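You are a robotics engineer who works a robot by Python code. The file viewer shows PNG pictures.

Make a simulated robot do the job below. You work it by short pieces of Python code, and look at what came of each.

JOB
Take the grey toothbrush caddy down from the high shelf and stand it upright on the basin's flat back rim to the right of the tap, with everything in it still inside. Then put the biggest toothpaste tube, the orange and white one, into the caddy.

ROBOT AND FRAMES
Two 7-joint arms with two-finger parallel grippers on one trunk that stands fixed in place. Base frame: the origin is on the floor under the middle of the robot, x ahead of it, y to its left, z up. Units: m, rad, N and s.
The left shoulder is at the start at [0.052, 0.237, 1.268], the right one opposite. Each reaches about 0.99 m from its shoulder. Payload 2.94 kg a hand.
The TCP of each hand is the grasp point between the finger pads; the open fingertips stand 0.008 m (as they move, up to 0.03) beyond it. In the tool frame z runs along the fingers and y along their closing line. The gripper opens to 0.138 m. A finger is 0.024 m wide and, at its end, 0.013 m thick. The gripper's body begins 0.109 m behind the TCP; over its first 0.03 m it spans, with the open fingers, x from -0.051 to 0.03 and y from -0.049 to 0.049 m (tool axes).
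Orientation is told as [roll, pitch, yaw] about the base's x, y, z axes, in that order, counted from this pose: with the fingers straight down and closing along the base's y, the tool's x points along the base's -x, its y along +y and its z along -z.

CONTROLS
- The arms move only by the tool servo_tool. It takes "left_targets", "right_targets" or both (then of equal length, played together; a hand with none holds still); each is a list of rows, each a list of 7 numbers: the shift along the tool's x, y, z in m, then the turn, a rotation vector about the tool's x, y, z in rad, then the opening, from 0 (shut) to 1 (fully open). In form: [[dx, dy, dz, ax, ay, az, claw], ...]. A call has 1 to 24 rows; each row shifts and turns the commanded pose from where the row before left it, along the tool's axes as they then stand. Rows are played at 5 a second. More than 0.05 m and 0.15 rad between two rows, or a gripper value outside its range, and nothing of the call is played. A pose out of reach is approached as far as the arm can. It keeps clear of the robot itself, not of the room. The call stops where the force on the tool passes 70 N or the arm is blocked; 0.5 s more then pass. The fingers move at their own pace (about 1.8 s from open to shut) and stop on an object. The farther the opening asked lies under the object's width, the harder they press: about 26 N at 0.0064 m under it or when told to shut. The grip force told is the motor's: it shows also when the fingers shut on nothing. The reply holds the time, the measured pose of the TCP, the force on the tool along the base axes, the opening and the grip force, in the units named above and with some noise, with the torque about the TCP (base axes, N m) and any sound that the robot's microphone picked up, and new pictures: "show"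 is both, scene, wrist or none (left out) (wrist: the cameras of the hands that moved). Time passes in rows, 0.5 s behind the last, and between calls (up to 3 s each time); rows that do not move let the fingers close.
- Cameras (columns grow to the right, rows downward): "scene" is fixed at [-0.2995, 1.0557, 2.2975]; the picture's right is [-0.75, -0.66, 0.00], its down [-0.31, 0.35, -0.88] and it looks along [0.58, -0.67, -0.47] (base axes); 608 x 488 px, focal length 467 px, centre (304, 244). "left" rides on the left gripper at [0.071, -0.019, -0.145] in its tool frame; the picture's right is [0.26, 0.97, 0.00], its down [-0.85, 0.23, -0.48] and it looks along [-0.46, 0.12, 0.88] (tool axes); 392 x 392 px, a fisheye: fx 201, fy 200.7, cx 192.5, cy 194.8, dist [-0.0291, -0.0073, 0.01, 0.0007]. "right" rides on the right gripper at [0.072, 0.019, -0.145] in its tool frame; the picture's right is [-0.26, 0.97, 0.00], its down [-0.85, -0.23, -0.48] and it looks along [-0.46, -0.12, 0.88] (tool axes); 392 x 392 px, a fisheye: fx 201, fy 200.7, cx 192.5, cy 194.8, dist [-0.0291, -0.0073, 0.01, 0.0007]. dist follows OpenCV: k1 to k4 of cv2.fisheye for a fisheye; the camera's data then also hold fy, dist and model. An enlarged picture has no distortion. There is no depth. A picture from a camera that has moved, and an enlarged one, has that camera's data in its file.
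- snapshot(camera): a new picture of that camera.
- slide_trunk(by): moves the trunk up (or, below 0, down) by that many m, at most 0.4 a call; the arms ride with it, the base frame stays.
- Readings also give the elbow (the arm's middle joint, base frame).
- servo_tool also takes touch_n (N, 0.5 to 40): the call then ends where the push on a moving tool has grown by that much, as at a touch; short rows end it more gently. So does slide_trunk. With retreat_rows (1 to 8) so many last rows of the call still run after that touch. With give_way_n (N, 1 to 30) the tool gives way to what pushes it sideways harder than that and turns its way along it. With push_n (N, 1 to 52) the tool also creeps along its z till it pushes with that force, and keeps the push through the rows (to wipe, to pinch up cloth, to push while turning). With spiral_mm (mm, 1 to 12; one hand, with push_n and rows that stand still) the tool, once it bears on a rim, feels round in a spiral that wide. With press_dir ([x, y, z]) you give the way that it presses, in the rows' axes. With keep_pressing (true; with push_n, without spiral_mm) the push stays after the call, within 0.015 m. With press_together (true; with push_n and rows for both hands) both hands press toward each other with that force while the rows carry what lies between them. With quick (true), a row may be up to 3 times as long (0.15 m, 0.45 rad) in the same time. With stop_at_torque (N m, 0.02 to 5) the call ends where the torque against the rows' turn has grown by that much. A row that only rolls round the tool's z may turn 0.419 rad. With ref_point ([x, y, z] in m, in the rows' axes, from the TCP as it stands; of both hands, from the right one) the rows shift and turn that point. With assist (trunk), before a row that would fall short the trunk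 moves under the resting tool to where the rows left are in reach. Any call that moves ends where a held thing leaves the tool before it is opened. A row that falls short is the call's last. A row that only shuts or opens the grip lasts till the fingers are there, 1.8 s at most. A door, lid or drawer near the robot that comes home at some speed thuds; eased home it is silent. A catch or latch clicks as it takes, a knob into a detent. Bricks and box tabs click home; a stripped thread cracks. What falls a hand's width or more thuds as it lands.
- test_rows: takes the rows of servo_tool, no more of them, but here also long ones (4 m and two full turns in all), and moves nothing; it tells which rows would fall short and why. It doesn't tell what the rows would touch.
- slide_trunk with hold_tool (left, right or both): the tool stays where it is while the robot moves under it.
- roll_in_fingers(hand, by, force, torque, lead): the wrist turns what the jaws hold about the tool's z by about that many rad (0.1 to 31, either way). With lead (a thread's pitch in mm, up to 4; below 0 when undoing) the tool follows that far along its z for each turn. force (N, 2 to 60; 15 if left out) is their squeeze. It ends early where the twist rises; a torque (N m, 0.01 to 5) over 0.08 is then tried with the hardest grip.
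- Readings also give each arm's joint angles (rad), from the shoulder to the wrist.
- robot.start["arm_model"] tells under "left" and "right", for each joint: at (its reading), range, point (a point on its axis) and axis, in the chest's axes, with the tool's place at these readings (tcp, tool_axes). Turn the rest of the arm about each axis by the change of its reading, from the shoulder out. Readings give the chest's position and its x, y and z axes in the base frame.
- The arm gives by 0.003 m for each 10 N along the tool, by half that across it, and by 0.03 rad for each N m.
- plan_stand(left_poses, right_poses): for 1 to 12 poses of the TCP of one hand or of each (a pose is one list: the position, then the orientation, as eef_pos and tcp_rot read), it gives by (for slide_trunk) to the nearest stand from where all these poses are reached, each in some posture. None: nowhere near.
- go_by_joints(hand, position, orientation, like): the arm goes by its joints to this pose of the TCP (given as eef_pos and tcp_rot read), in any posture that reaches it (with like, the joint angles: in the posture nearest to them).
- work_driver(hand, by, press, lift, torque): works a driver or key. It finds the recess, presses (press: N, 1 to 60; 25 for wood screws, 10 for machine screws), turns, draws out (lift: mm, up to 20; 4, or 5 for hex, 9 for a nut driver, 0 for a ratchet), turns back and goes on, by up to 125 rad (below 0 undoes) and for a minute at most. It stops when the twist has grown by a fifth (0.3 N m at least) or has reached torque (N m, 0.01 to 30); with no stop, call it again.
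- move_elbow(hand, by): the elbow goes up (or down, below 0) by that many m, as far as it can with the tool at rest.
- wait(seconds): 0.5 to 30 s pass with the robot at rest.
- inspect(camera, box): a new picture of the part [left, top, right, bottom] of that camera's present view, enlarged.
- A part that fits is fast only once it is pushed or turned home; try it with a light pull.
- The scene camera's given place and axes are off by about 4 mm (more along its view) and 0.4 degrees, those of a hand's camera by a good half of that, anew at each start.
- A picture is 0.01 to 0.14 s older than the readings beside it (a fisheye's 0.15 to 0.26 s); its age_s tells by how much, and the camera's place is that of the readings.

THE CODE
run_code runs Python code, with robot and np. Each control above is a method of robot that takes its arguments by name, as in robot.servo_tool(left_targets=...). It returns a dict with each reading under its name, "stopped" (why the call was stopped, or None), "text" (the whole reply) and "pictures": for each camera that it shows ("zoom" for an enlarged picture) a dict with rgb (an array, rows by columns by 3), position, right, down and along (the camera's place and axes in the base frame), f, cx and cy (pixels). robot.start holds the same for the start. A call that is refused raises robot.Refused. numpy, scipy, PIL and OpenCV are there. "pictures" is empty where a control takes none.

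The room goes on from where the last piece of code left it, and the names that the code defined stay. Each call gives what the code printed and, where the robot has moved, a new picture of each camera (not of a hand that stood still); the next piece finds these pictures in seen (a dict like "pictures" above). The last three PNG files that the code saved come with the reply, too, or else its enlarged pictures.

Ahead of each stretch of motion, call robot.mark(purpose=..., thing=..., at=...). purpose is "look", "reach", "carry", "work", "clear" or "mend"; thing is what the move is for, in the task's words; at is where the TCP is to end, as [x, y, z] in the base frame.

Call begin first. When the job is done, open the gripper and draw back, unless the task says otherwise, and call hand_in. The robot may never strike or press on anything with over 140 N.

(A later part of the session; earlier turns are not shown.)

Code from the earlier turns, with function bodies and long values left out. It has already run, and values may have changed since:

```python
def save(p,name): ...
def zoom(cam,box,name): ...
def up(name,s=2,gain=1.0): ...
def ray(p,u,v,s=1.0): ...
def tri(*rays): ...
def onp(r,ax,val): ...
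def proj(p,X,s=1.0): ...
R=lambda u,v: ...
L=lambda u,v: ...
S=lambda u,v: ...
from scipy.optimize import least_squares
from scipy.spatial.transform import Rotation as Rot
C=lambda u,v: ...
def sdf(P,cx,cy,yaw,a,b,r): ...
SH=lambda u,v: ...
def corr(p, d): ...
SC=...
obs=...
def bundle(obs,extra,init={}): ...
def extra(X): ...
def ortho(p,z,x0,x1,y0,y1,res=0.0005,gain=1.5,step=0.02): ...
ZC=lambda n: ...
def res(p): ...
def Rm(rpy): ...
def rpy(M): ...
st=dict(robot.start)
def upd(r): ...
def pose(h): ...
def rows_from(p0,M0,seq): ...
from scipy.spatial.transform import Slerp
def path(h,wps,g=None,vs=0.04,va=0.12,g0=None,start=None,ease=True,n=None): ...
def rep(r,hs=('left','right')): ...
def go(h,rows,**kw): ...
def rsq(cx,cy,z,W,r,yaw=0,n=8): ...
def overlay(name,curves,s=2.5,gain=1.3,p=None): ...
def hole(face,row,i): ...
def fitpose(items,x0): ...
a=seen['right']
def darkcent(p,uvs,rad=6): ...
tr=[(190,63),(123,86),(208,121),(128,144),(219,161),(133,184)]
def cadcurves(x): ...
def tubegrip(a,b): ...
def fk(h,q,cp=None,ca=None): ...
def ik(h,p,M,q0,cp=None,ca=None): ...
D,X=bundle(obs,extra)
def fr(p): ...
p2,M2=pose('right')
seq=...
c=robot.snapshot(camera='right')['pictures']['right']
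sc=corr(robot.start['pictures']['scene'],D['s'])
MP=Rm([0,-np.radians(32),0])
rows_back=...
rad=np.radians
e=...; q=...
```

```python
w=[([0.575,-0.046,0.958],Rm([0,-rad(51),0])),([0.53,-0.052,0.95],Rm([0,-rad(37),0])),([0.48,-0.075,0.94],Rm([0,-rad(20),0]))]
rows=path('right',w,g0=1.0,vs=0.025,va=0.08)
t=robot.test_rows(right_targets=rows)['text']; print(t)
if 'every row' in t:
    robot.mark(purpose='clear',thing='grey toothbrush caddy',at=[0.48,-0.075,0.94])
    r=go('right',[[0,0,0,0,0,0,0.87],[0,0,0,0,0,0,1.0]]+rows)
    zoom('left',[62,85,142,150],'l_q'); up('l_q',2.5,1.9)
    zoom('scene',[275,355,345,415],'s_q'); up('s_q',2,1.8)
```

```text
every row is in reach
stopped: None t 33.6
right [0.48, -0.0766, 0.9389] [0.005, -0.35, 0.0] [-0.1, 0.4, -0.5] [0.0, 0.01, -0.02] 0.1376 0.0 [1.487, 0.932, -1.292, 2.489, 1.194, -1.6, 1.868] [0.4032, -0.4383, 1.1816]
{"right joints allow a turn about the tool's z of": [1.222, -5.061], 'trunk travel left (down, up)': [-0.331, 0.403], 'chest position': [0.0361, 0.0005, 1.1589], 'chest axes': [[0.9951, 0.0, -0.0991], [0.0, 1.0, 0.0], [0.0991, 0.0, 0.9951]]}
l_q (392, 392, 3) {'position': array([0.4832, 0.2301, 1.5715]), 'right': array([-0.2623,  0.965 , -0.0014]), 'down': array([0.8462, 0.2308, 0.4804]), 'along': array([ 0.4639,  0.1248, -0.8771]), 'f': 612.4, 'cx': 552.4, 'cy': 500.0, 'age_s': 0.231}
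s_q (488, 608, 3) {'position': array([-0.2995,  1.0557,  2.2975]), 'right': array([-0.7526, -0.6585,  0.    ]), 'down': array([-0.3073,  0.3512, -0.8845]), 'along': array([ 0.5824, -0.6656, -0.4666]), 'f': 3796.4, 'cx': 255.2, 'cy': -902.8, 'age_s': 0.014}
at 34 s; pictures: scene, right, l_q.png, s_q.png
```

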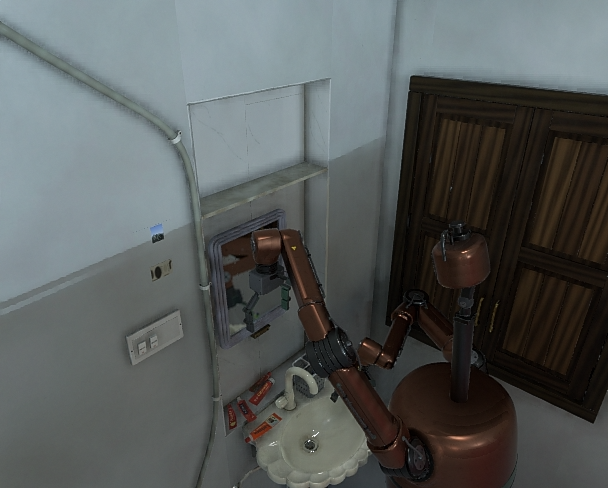

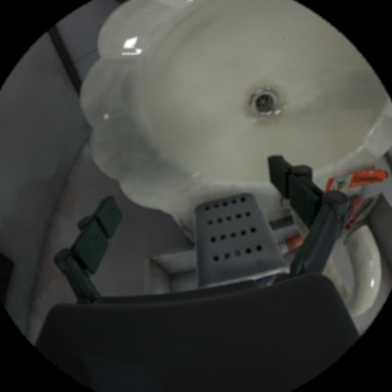

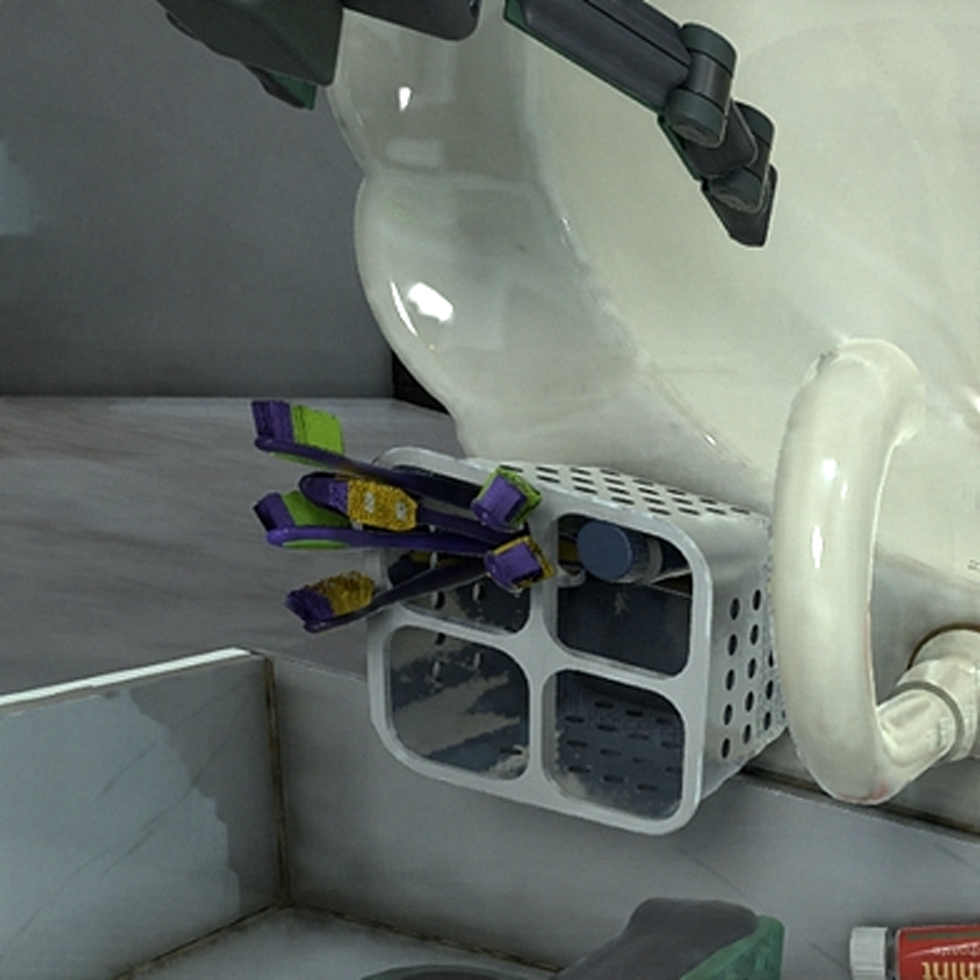

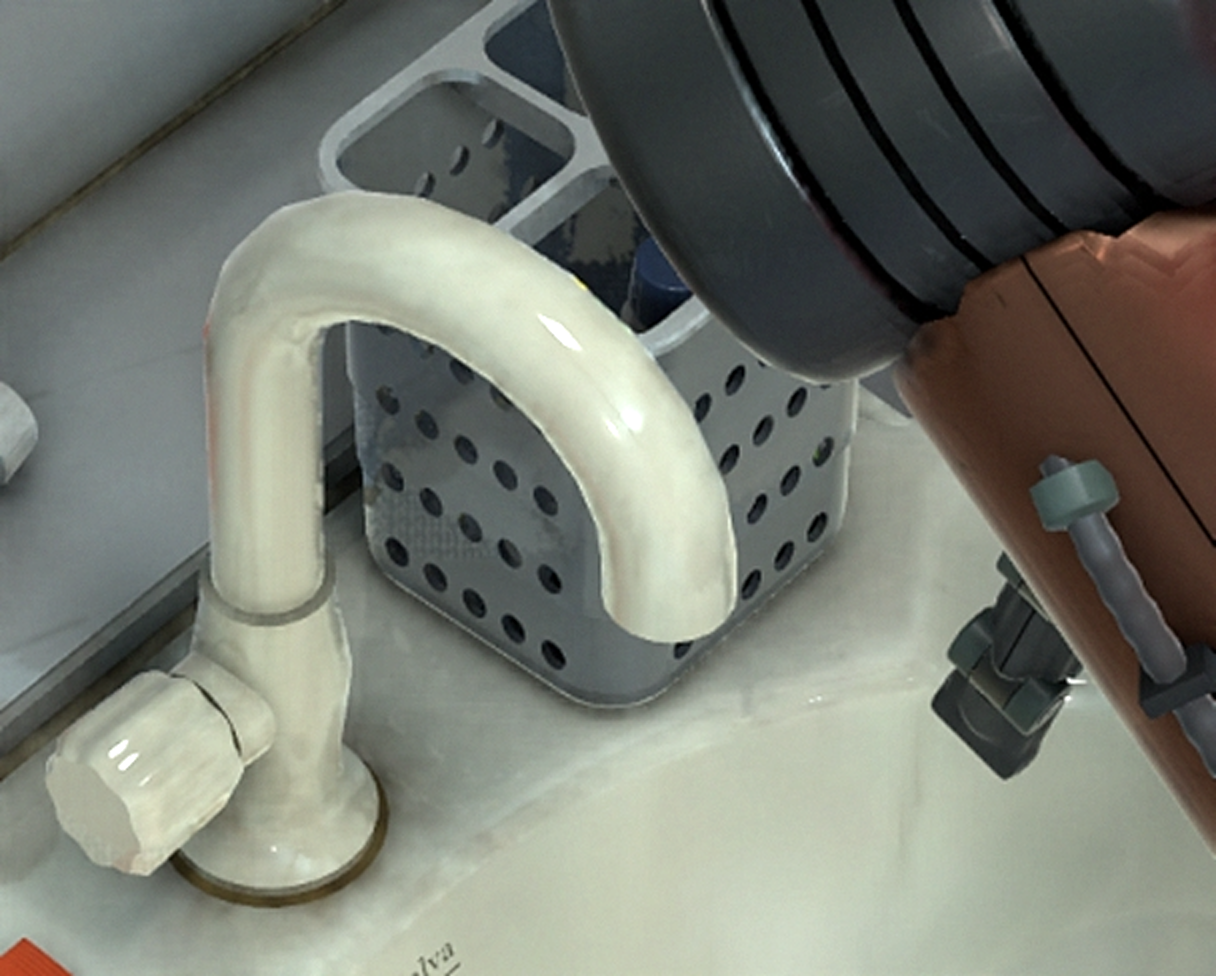

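```python
SC.update(l_q=2.5,s_q=2,l_t=2.5,s_t=2)
holeL=[(556,685),(570,671),(610,677),(660,692),(682,715),(684,770),(680,808),(660,819),(610,808),(570,797),(548,770),(551,730)]
holeS=[(337,163),(350,138),(390,105),(430,76),(455,69),(480,74),(520,98),(560,124),(574,148),(560,175),(520,206),(347,184)]
def fh(p):
    A=np.array([onp(ray(ZC('l_q'),u,v,2.5),2,p[2]) for u,v in holeL]+[onp(ray(ZC('s_q'),u,v,2),2,p[2]) for u,v in holeS])
    return sdf(A,p[0],p[1],p[3],p[4],p[4],p[5])
s_=least_squares(fh,[0.668,-0.02,0.99,0,0.05,0.012]); print('hole',s_.x,np.abs(s_.fun).max()); HOLE=s_.x
print('shoulder',onp(ray(ZC('l_t'),455,379,2.5),2,0.878),onp(ray(ZC('l_t'),438,440,2.5),2,0.878))
print('mid',onp(ray(ZC('l_t'),378,349,2.5),2,0.874),onp(ray(ZC('l_t'),357,426,2.5),2,0.874))
Rz=lambda d:Rot.from_euler('z',d,degrees=True).as_matrix()
Rx=lambda d:Rot.from_euler('x',d,degrees=True).as_matrix()
Mt=Rz(6)@tubegrip(50,8); print(Mt)
tip=np.array([0.6288,0.262,0.874]); pt=tip-0.03*Mt[:,2]; print(pt)
def handpts(p,M):
    B=[[x,y,z] for x in(-.051,.03) for y in(-.049,.049) for z in(-.109,-.175)]
    return p+np.array(B)@M.T
print(handpts(pt,Mt))
pre=pt-0.03*Mt[:,2]+[-0.012,0,0.04]
w=[([0.575,0.30,1.05],Slerp([0,1],Rot.from_matrix([pose('left')[1],Mt]))(0.9).as_matrix(),0.4),(pre,Mt,0.38)]
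rows=path('left',w); print(len(rows),robot.test_rows(left_targets=rows)['text'])
def simq(h,rows,q=None,start=None,pr=True):
    p,M=start or pose(h); q=np.array(st[h+'_joint angles']) if q is None else q
    for r_ in rows:
        p=p+M@r_[:3]; M=M@Rot.from_rotvec(r_[3:6]).as_matrix(); q,e=ik(h,p,M,q); _,_,P,A=fk(h,q)
        if pr: print(np.round(q,2),round(e,3),'elb',np.round(P[3],2),'wr',np.round(P[5],3),'link',np.round(P[5]+0.1*A[5],3),'bodyx',round(handpts(p,M)[:,0].max(),3))
    return q
qpre=simq('left',rows)
```

```text
hole [ 0.6604 -0.0146  0.994   0.0035  0.0486  0.0128] 0.0020569067298205745
shoulder [0.6109 0.2977 0.878 ] [0.6404 0.2981 0.878 ]
mid [0.6081 0.2595 0.874 ] [0.6451 0.2591 0.874 ]
[[-0.0388 -0.9848  0.169 ]
 [-0.6504 -0.1035 -0.7525]
 [ 0.7586 -0.1392 -0.6365]]
[0.6237 0.2846 0.8931]
[[0.6555 0.4048 0.9306]
 [0.6444 0.4545 0.9726]
 [0.559  0.3947 0.917 ]
 [0.5479 0.4444 0.959 ]
 [0.6524 0.3522 0.9921]
 [0.6412 0.4018 1.0341]
 [0.5559 0.342  0.9784]
 [0.5447 0.3917 1.0204]]
18 every row is in reach
[ 2.71  0.9  -2.09  0.98  2.53 -2.    0.56] 0.0 elb [0.25 0.33 1.51] wr [0.557 0.255 1.678] link [0.507 0.169 1.68 ] bodyx 0.609
[ 2.7   0.93 -2.11  1.02  2.57 -1.98  0.63] 0.0 elb [0.25 0.34 1.51] wr [0.563 0.268 1.663] link [0.512 0.182 1.67 ] bodyx 0.616
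[ 2.69  0.97 -2.14  1.08  2.62 -1.93  0.73] 0.0 elb [0.25 0.36 1.5 ] wr [0.57  0.288 1.639] link [0.52  0.202 1.652] bodyx 0.625
[ 2.69  1.02 -2.17  1.14  2.67 -1.87  0.82] 0.0 elb [0.25 0.38 1.5 ] wr [0.576 0.308 1.613] link [0.527 0.223 1.632] bodyx 0.633
[ 2.68  1.07 -2.21  1.2   2.71 -1.8   0.91] 0.0 elb [0.24 0.39 1.49] wr [0.581 0.328 1.584] link [0.533 0.243 1.609] bodyx 0.639
[ 2.67  1.11 -2.24  1.27  2.75 -1.73  0.99] 0.0 elb [0.24 0.41 1.48] wr [0.583 0.348 1.553] link [0.539 0.264 1.584] bodyx 0.644
[ 2.66  1.16 -2.28  1.34  2.78 -1.65  1.06] 0.0 elb [0.24 0.43 1.47] wr [0.585 0.368 1.52 ] link [0.543 0.285 1.557] bodyx 0.646
[ 2.65  1.21 -2.32  1.4   2.81 -1.57  1.12] 0.0 elb [0.23 0.44 1.46] wr [0.585 0.387 1.485] link [0.547 0.305 1.527] bodyx 0.647
[ 2.63  1.25 -2.36  1.46  2.84 -1.48  1.18] 0.0 elb [0.23 0.46 1.45] wr [0.583 0.405 1.448] link [0.55  0.324 1.496] bodyx 0.646
[ 2.6   1.29 -2.39  1.52  2.86 -1.39  1.23] 0.0 elb [0.23 0.47 1.44] wr [0.58  0.423 1.409] link [0.552 0.343 1.462] bodyx 0.644
[ 2.55  1.35 -2.38  1.57  2.86 -1.31  1.29] 0.0 elb [0.23 0.49 1.42] wr [0.575 0.439 1.37 ] link [0.551 0.361 1.427] bodyx 0.64
[ 2.49  1.4  -2.36  1.63  2.86 -1.22  1.35] 0.0 elb [0.23 0.51 1.41] wr [0.569 0.454 1.329] link [0.55  0.378 1.391] bodyx 0.634
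[ 2.41  1.45 -2.34  1.67  2.86 -1.13  1.4 ] 0.0 elb [0.23 0.52 1.39] wr [0.562 0.468 1.287] link [0.548 0.394 1.353] bodyx 0.63
[ 2.31  1.5  -2.29  1.71  2.86 -1.04  1.44] 0.0 elb [0.22 0.54 1.36] wr [0.554 0.48  1.245] link [0.545 0.409 1.315] bodyx 0.624
[ 2.17  1.52 -2.21  1.72  2.86 -0.97  1.46] 0.0 elb [0.23 0.55 1.34] wr [0.55  0.489 1.204] link [0.546 0.42  1.277] bodyx 0.622
[ 1.99  1.51 -2.08  1.7   2.86 -0.91  1.46] 0.001 elb [0.24 0.55 1.32] wr [0.556 0.495 1.161] link [0.557 0.429 1.236] bodyx 0.629
[ 1.86  1.5  -1.99  1.67  2.86 -0.88  1.46] 0.0 elb [0.25 0.55 1.3 ] wr [0.561 0.499 1.131] link [0.566 0.434 1.207] bodyx 0.636
[ 1.79  1.49 -1.94  1.65  2.86 -0.86  1.46] 0.0 elb [0.26 0.55 1.29] wr [0.563 0.501 1.116] link [0.571 0.437 1.193] bodyx 0.638
at 34 s; pictures: scene
```

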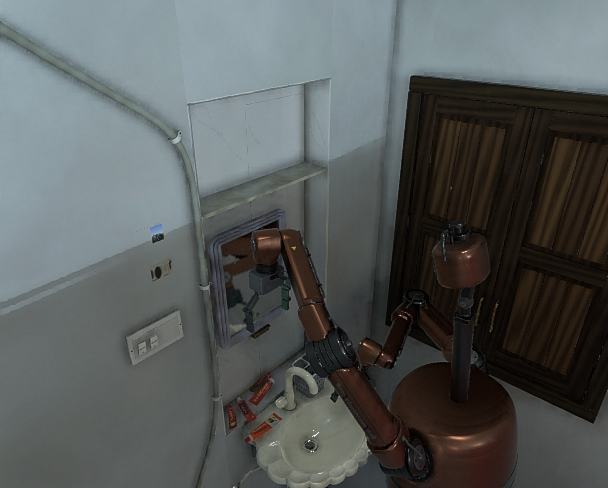

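```python
cab=onp(ray(corr(robot.start['pictures']['left'],D['l']),278,95),2,0.08); print('cabinet',cab)
w=[([0.56,0.29,1.06],Slerp([0,1],Rot.from_matrix([pose('left')[1],Mt]))(0.9).as_matrix(),0.42),(pre,Mt,0.38)]
rows=path('left',w); t=robot.test_rows(left_targets=rows)['text']; print(len(rows),t)
if 'every row' in t and cab[1]>0.72:
    robot.mark(purpose='reach',thing='orange and white toothpaste tube',at=[float(v) for v in pt])
    r=go('left',rows); print(pre,rpy(Mt))
    zoom('left',[90,60,290,260],'l_g'); up('l_g',2.5,1.5)
    zoom('scene',[215,385,295,455],'s_g'); up('s_g',2,1.8)
    zoom('right',[310,125,392,215],'r_g'); up('r_g',2.5,1.5)
```

```text
cabinet [0.2505 0.865  0.08  ]
19 every row is in reach
stopped: None t 38.0
left [0.6064, 0.3074, 0.9518] [-0.213, 0.864, 1.513] [0.4, 0.0, 0.4] [-0.02, -0.01, -0.02] 0.0523 0.1 [1.55, 1.524, -1.625, 1.681, 2.702, -0.89, 1.581] [0.2432, 0.5697, 1.2584]
{"left joints allow a turn about the tool's z of": [4.887, -1.396], 'trunk travel left (down, up)': [-0.331, 0.403], 'chest position': [0.0345, 0.0001, 1.1606], 'chest axes': [[0.9952, 0.0001, -0.0978], [-0.0001, 1.0, -0.0001], [0.0978, 0.0001, 0.9952]]}
[0.6067 0.3071 0.9522] [-0.2153  0.8611  1.5112]
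l_g (392, 392, 3) {'position': array([0.5985, 0.3732, 1.1015]), 'right': array([-0.9611, -0.2681,  0.0672]), 'down': array([-0.2732,  0.8849, -0.3772]), 'along': array([ 0.0417, -0.381 , -0.9237]), 'f': 286.9, 'cx': 202.1, 'cy': 275.0, 'age_s': 0.218}
s_g (488, 608, 3) {'position': array([-0.2995,  1.0557,  2.2975]), 'right': array([-0.7526, -0.6585,  0.    ]), 'down': array([-0.3073,  0.3512, -0.8845]), 'along': array([ 0.5824, -0.6656, -0.4666]), 'f': 3254.0, 'cx': 645.6, 'cy': -983.0, 'age_s': 0.034}
r_g (392, 392, 3) {'position': array([ 0.362 , -0.0581,  1.0508]), 'right': array([0.2429, 0.9651, 0.0974]), 'down': array([ 0.6323, -0.2337,  0.7387]), 'along': array([ 0.7356, -0.1178, -0.667 ]), 'f': 358.1, 'cx': -241.4, 'cy': 277.0, 'age_s': 0.219}
at 38 s; pictures: scene, left, l_g.png, s_g.png, r_g.png
```

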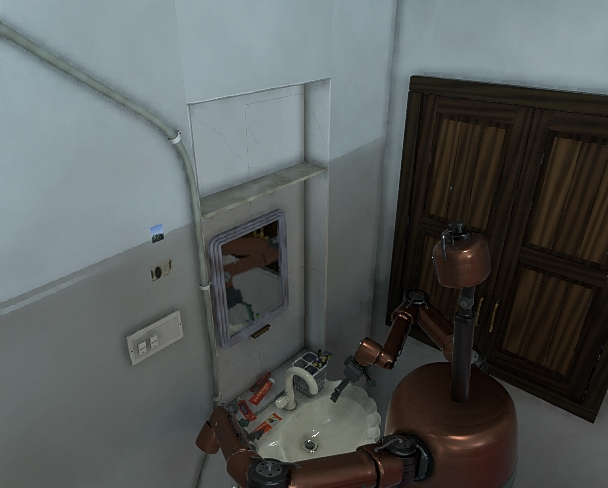

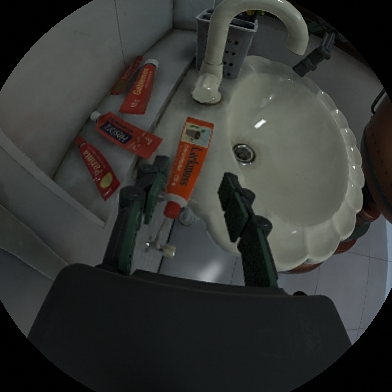

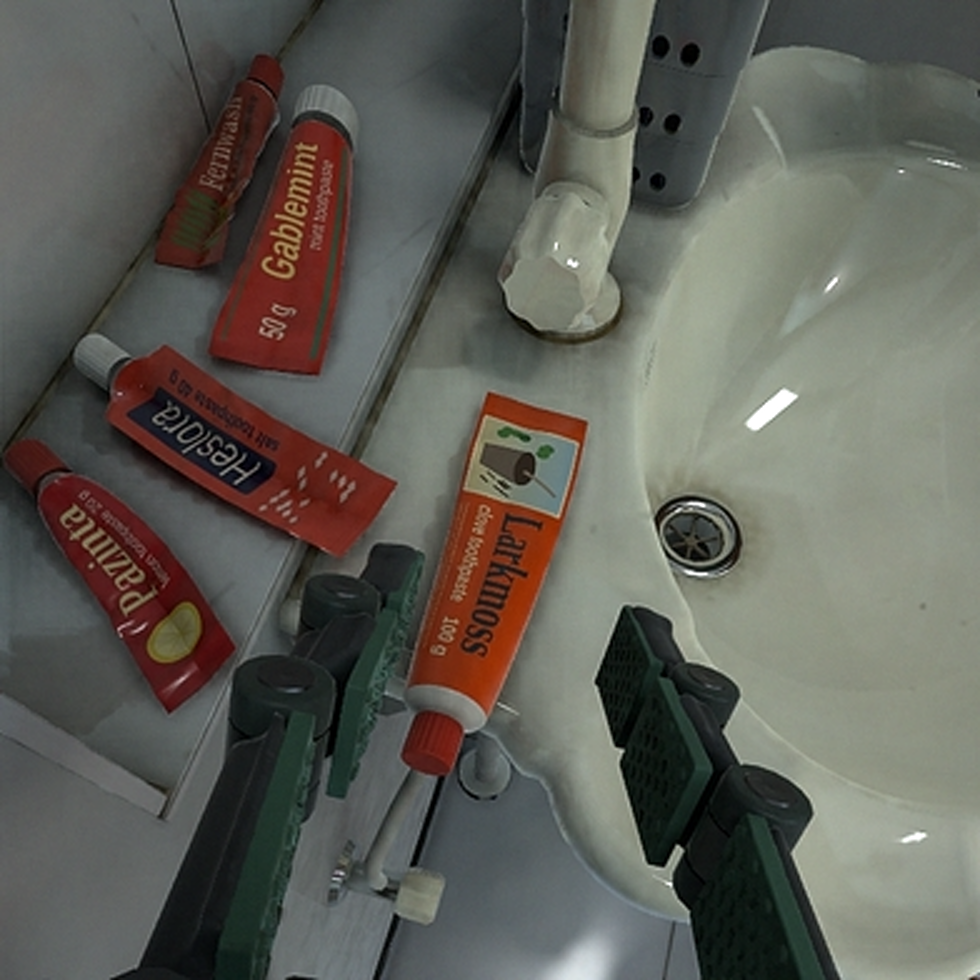

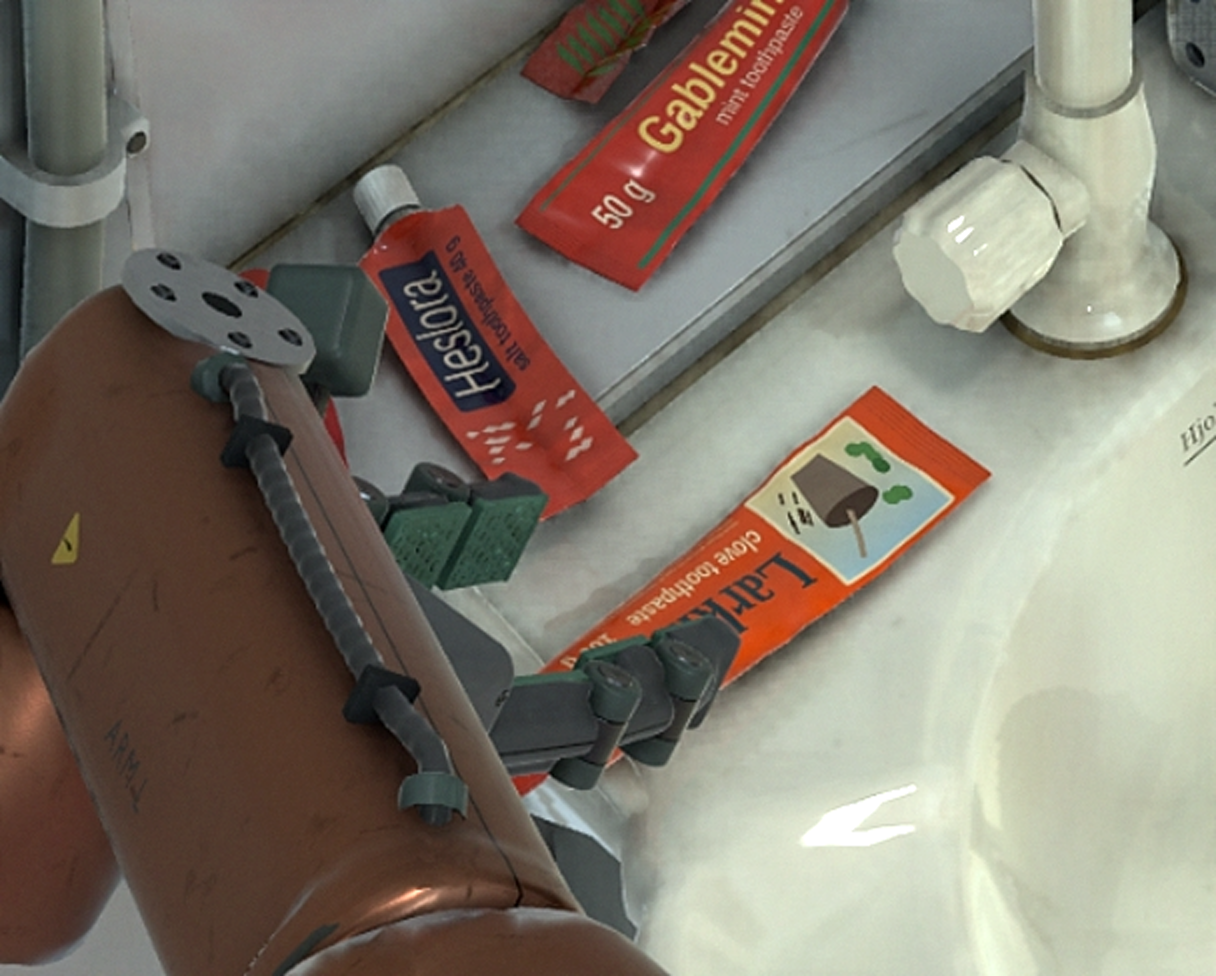

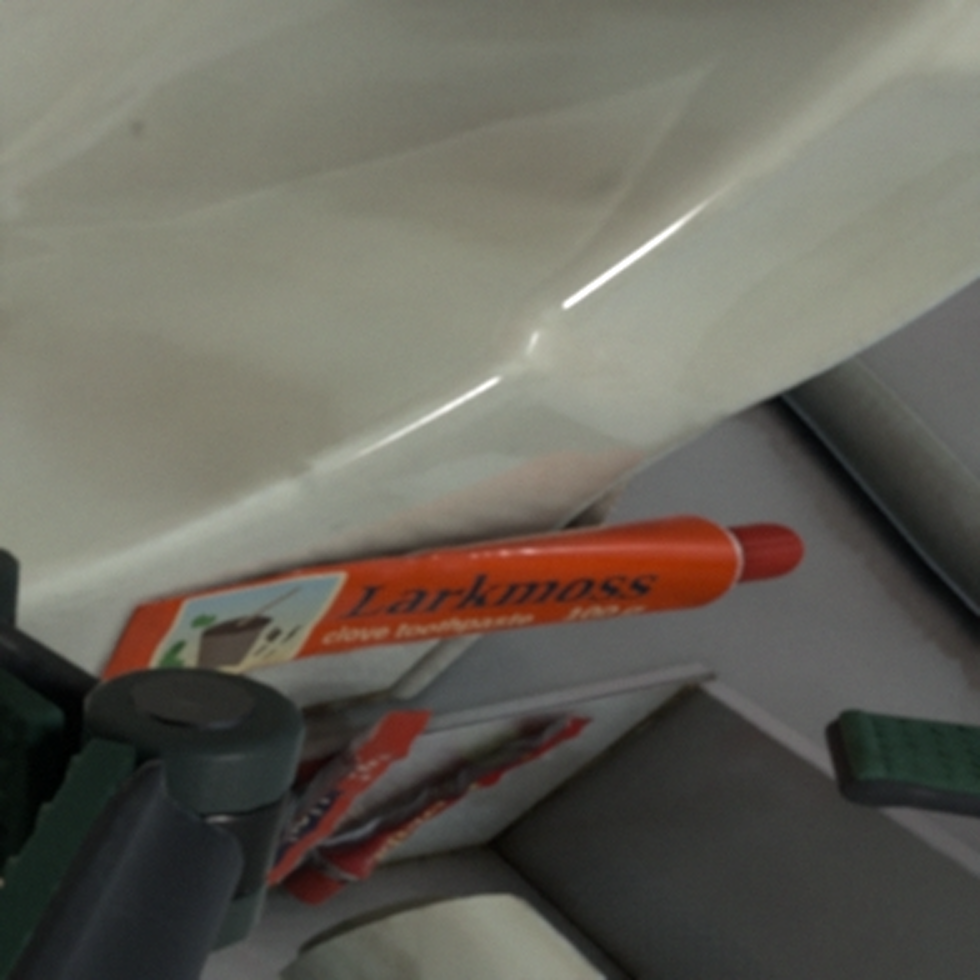

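```python
SC.update(l_g=2.5,s_g=2,r_g=2.5)
obs['crimpF']+=[('l_g',589,421),('r_g',137,607)]; obs['crimpB'].append(('l_g',487,391))
obs['lab1']+=[('l_g',563,520),('r_g',347,572)]; obs['lab2']+=[('l_g',463,489),('r_g',298,657)]
obs['capend']+=[('l_g',426,760),('r_g',785,549)]
obs['hes c1'].append(('l_g',398,482)); obs['hes c2'].append(('l_g',343,557))
obs['gable c1'].append(('l_g',321,375)); obs['gable c2'].append(('l_g',209,354))
obs['ledgeFL'].append(('l_g',168,799))
D,X=bundle(obs,extra); print(D)
for k in ['capend','crimpF','crimpB','lab1','lab2','basinBR','ledgeFL','hes c1','hes c2']: print(k,X[k])
pl,Ml=pose('left')
def intool(p,uv,s,yv):
    o,d=ray(p,*uv,s); return onp((Ml.T@(o-pl),Ml.T@d),1,yv)
for uv in [(625,604),(596,681),(620,748),(648,864),(662,683),(703,770)]: print(uv,intool(ZC('l_g'),uv,2.5,0.02615))
for uv in [(546,494),(508,580),(441,589),(480,503)]: print('scene',uv,intool(ZC('s_g'),uv,2,-0.02615))
Xf,e=tri(ray(ZC('l_g'),424,553,2.5),ray(ZC('s_g'),546,494,2)); print(Ml.T@(Xf-pl),e)
for a_,b_,z_ in [((408,690),(489,715),0.878),((430,583),(533,612),0.873)]:
    print(onp(ray(ZC('l_g'),*a_,2.5),2,z_),onp(ray(ZC('l_g'),*b_,2.5),2,z_))
print(least_squares(fr,[0.64,0.075,0.85,0.028]).x, least_squares(fh,HOLE).x)
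```

```text
cost 77.31370620242136 217
{'s': array([-0.0009,  0.0014,  0.0045,  0.0023, -0.0006,  0.0003]), 'r': array([-0.0035,  0.0005,  0.0011,  0.0108,  0.0079, -0.0026]), 'l': array([-0.0015,  0.0028, -0.001 ,  0.0034, -0.0031, -0.0018])}
capend [0.6265 0.3172 0.8821]
crimpF [0.6104 0.1443 0.8596]
crimpB [0.656  0.1448 0.861 ]
lab1 [0.6097 0.202  0.8656]
lab2 [0.6488 0.2033 0.8678]
basinBR [ 0.6984 -0.1187  0.8594]
ledgeFL [0.6993 0.3502 0.8793]
hes c1 [0.6683 0.223  0.889 ]
hes c2 [0.6789 0.2536 0.8802]
(625, 604) [0.0121 0.0261 0.0229]
(596, 681) [-0.0109  0.0261  0.0232]
(620, 748) [-0.0075  0.0261 -0.015 ]
(648, 864) [-0.0081  0.0261 -0.0516]
(662, 683) [ 0.0138  0.0261 -0.0233]
(703, 770) [ 0.0149  0.0261 -0.0548]
scene (546, 494) [ 0.0129 -0.0262  0.0257]
scene (508, 580) [-0.0119 -0.0262  0.0291]
scene (441, 589) [-0.0102 -0.0262 -0.0081]
scene (480, 503) [ 0.0141 -0.0262 -0.0108]
[ 0.012  -0.0261  0.0254] [0.0009 0.0009]
[0.641  0.2943 0.878 ] [0.6127 0.2949 0.878 ]
[0.6478 0.2503 0.873 ] [0.6088 0.2503 0.873 ]
[0.6376 0.0758 0.8583 0.0273] [ 0.661  -0.0168  0.994   0.0006  0.0487  0.0129]
at 38 s; pictures: none, as the robot has not moved
```

```python
tip=np.array([0.6285,0.260,0.875]); pt=tip-0.027*Mt[:,2]; print(pt)
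robot.mark(purpose='reach',thing='orange and white toothpaste tube',at=[float(v) for v in pt])
r=go('left',path('left',[(pt+[-0.003,0.008,0.026],Mt),(pt,Mt)],vs=0.012),touch_n=4)
print(pose('left')[0]-pt)
if r['stopped'] is None and np.linalg.norm(pose('left')[0]-pt)<0.0035:
    r=go('left',[[0,0,0,0,0,0,0.30],[0,0,0,0,0,0,0.21],[0,0,0,0,0,0,0.21]])
zoom('left',[90,60,290,260],'l_g2'); up('l_g2',2.5,1.5)
zoom('right',[310,125,392,215],'r_g2'); up('r_g2',2.5,1.5)
```

```text
[0.6239 0.2803 0.8922]
stopped: None t 41.3
left [0.6227, 0.2811, 0.8924] [-0.219, 0.859, 1.509] [-0.5, 0.1, 1.9] [-0.06, 0.08, -0.04] 0.0529 0.7 [1.342, 1.421, -1.449, 1.662, 2.583, -0.813, 1.621] [0.2706, 0.5646, 1.2073]
{"left joints allow a turn about the tool's z of": [5.061, -1.571], 'trunk travel left (down, up)': [-0.331, 0.403], 'chest position': [0.0358, 0.0006, 1.1579], 'chest axes': [[0.995, 0.0, -0.0996], [0.0, 1.0, -0.0003], [0.0996, 0.0003, 0.995]]}
[-0.0012  0.0008  0.0002]
stopped: None t 42.6
left [0.6242, 0.2824, 0.8908] [-0.212, 0.858, 1.512] [-0.8, 0.1, 0.5] [0.0, -0.01, -0.07] 0.036 25.7 [1.339, 1.419, -1.447, 1.653, 2.587, -0.82, 1.62] [0.2714, 0.562, 1.2085]
{"left joints allow a turn about the tool's z of": [5.061, -1.571], 'trunk travel left (down, up)': [-0.331, 0.403], 'chest position': [0.0358, 0.0005, 1.1579], 'chest axes': [[0.995, -0.0001, -0.0996], [0.0, 1.0, -0.0001], [0.0996, 0.0001, 0.995]]}
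l_g2 (392, 392, 3) {'position': array([0.616 , 0.3471, 1.0412]), 'right': array([-0.9609, -0.2689,  0.0658]), 'down': array([-0.2738,  0.8873, -0.3711]), 'along': array([ 0.0413, -0.3746, -0.9262]), 'f': 286.9, 'cx': 202.1, 'cy': 275.0, 'age_s': 0.204}
r_g2 (392, 392, 3) {'position': array([ 0.3621, -0.0581,  1.0508]), 'right': array([0.243 , 0.9651, 0.0972]), 'down': array([ 0.6322, -0.2336,  0.7387]), 'along': array([ 0.7356, -0.1181, -0.667 ]), 'f': 358.1, 'cx': -241.4, 'cy': 277.0, 'age_s': 0.205}
at 43 s; pictures: scene, left, l_g2.png, r_g2.png
```

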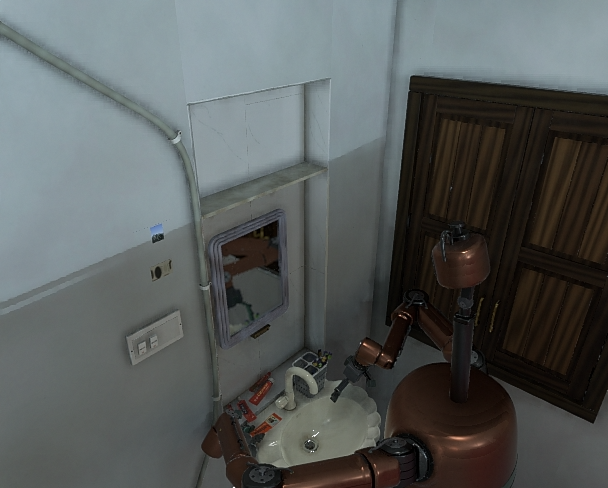

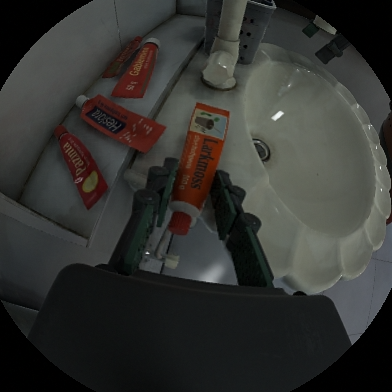

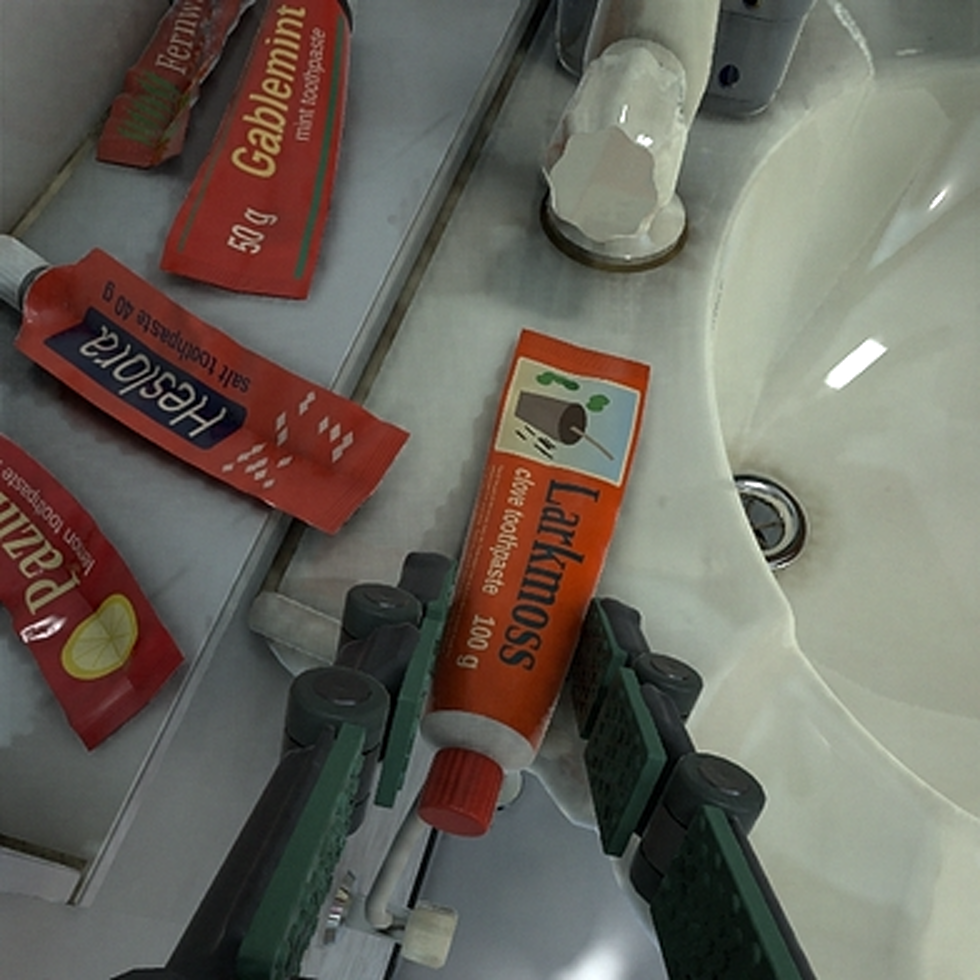

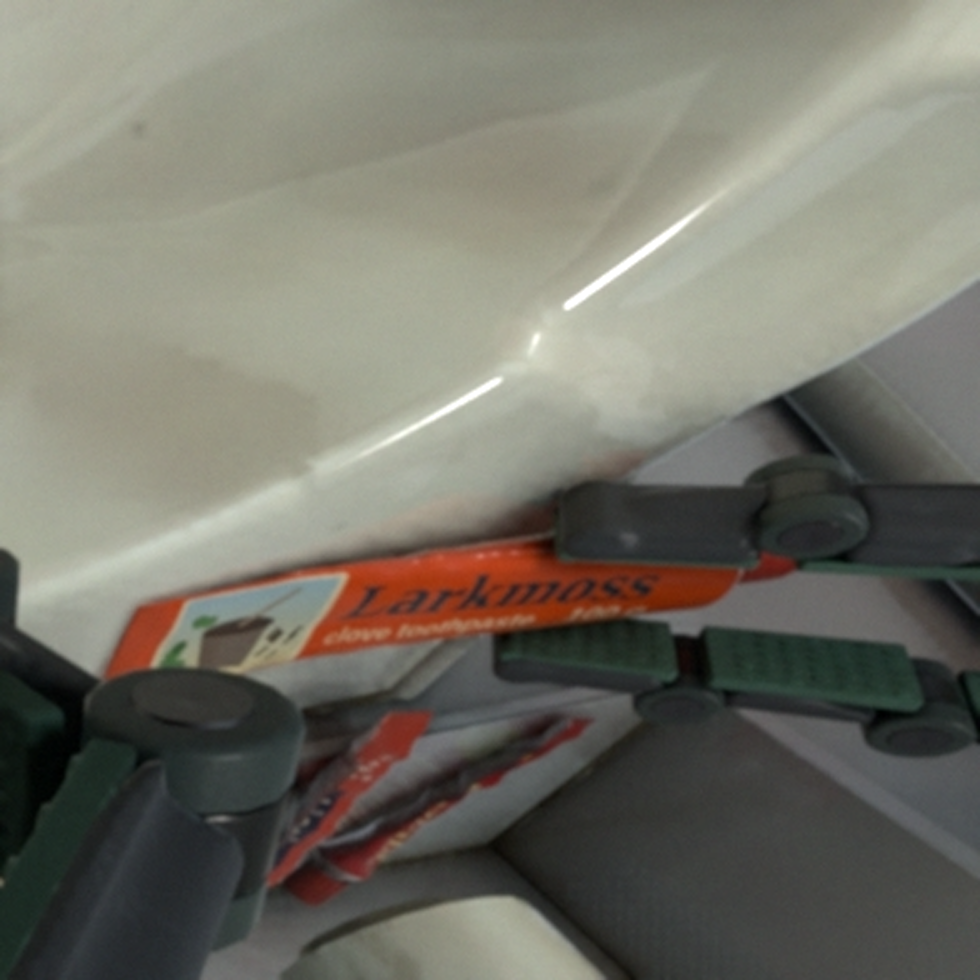

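```python
pl,Ml=pose('left')
o_t=(X['crimpF']+X['crimpB'])/2; u=X['capend']-o_t; u/=np.linalg.norm(u)
w_=X['crimpB']-X['crimpF']; w_-=u*(w_@u); w_/=np.linalg.norm(w_)
Tt=np.stack([w_,np.cross(u,w_),u],1)
TM={k:Tt.T@(X[k]-o_t) for k in ['crimpF','crimpB','lab1','lab2','capend']}; print(TM)
o_h=Ml.T@(o_t-pl); T_h=Ml.T@Tt
def hand_for(crimp,az,tilt=np.eye(3)):
    M=tilt@Rz(az)@T_h.T; return np.array(crimp)-M@o_h,M
pI,MI=hand_for([0.662,-0.018,1.01],-148); print(pI,MI,pI+MI@[0.071,-0.019,-0.145])
robot.mark(purpose='carry',thing='orange and white toothpaste tube',at=[float(v) for v in hand_for([0.662,-0.018,0.89],-148)[0]])
r=go('left',path('left',[(pl+[-0.008,0.006,0.05],Ml)],vs=0.012))
zoom('left',[90,60,290,260],'l_g3'); up('l_g3',2.5,1.5)
```

```text
{'crimpF': array([-0.0228,  0.    ,  0.0006]), 'crimpB': array([ 0.0228,  0.    , -0.0006]), 'lab1': array([-0.0213,  0.0013,  0.0585]), 'lab2': array([0.0178, 0.0004, 0.0586]), 'capend': array([-0.    , -0.    ,  0.1741])}
[ 0.6578 -0.0052  1.1508] [[-0.4111  0.8921  0.1874]
 [ 0.7261  0.4448 -0.5243]
 [-0.5511 -0.0795 -0.8306]] [0.5844 0.1139 1.2337]
stopped: None t 44.4
left [0.6147, 0.2873, 0.9418] [-0.212, 0.859, 1.514] [0.6, 0.7, -1.0] [0.0, 0.02, 0.01] 0.036 25.1 [1.396, 1.492, -1.421, 1.712, 2.576, -0.871, 1.696] [0.2498, 0.5736, 1.2297]
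{"left joints allow a turn about the tool's z of": [5.061, -1.396], 'trunk travel left (down, up)': [-0.331, 0.403], 'chest position': [0.0359, 0.0005, 1.1579], 'chest axes': [[0.995, 0.0, -0.0998], [0.0, 1.0, -0.0002], [0.0998, 0.0002, 0.995]]}
l_g3 (392, 392, 3) {'position': array([0.6075, 0.353 , 1.0916]), 'right': array([-0.9612, -0.2676,  0.0669]), 'down': array([-0.2729,  0.8878, -0.3705]), 'along': array([ 0.0398, -0.3745, -0.9264]), 'f': 286.9, 'cx': 202.1, 'cy': 275.0, 'age_s': 0.199}
at 44 s; pictures: scene, left, l_g3.png
```

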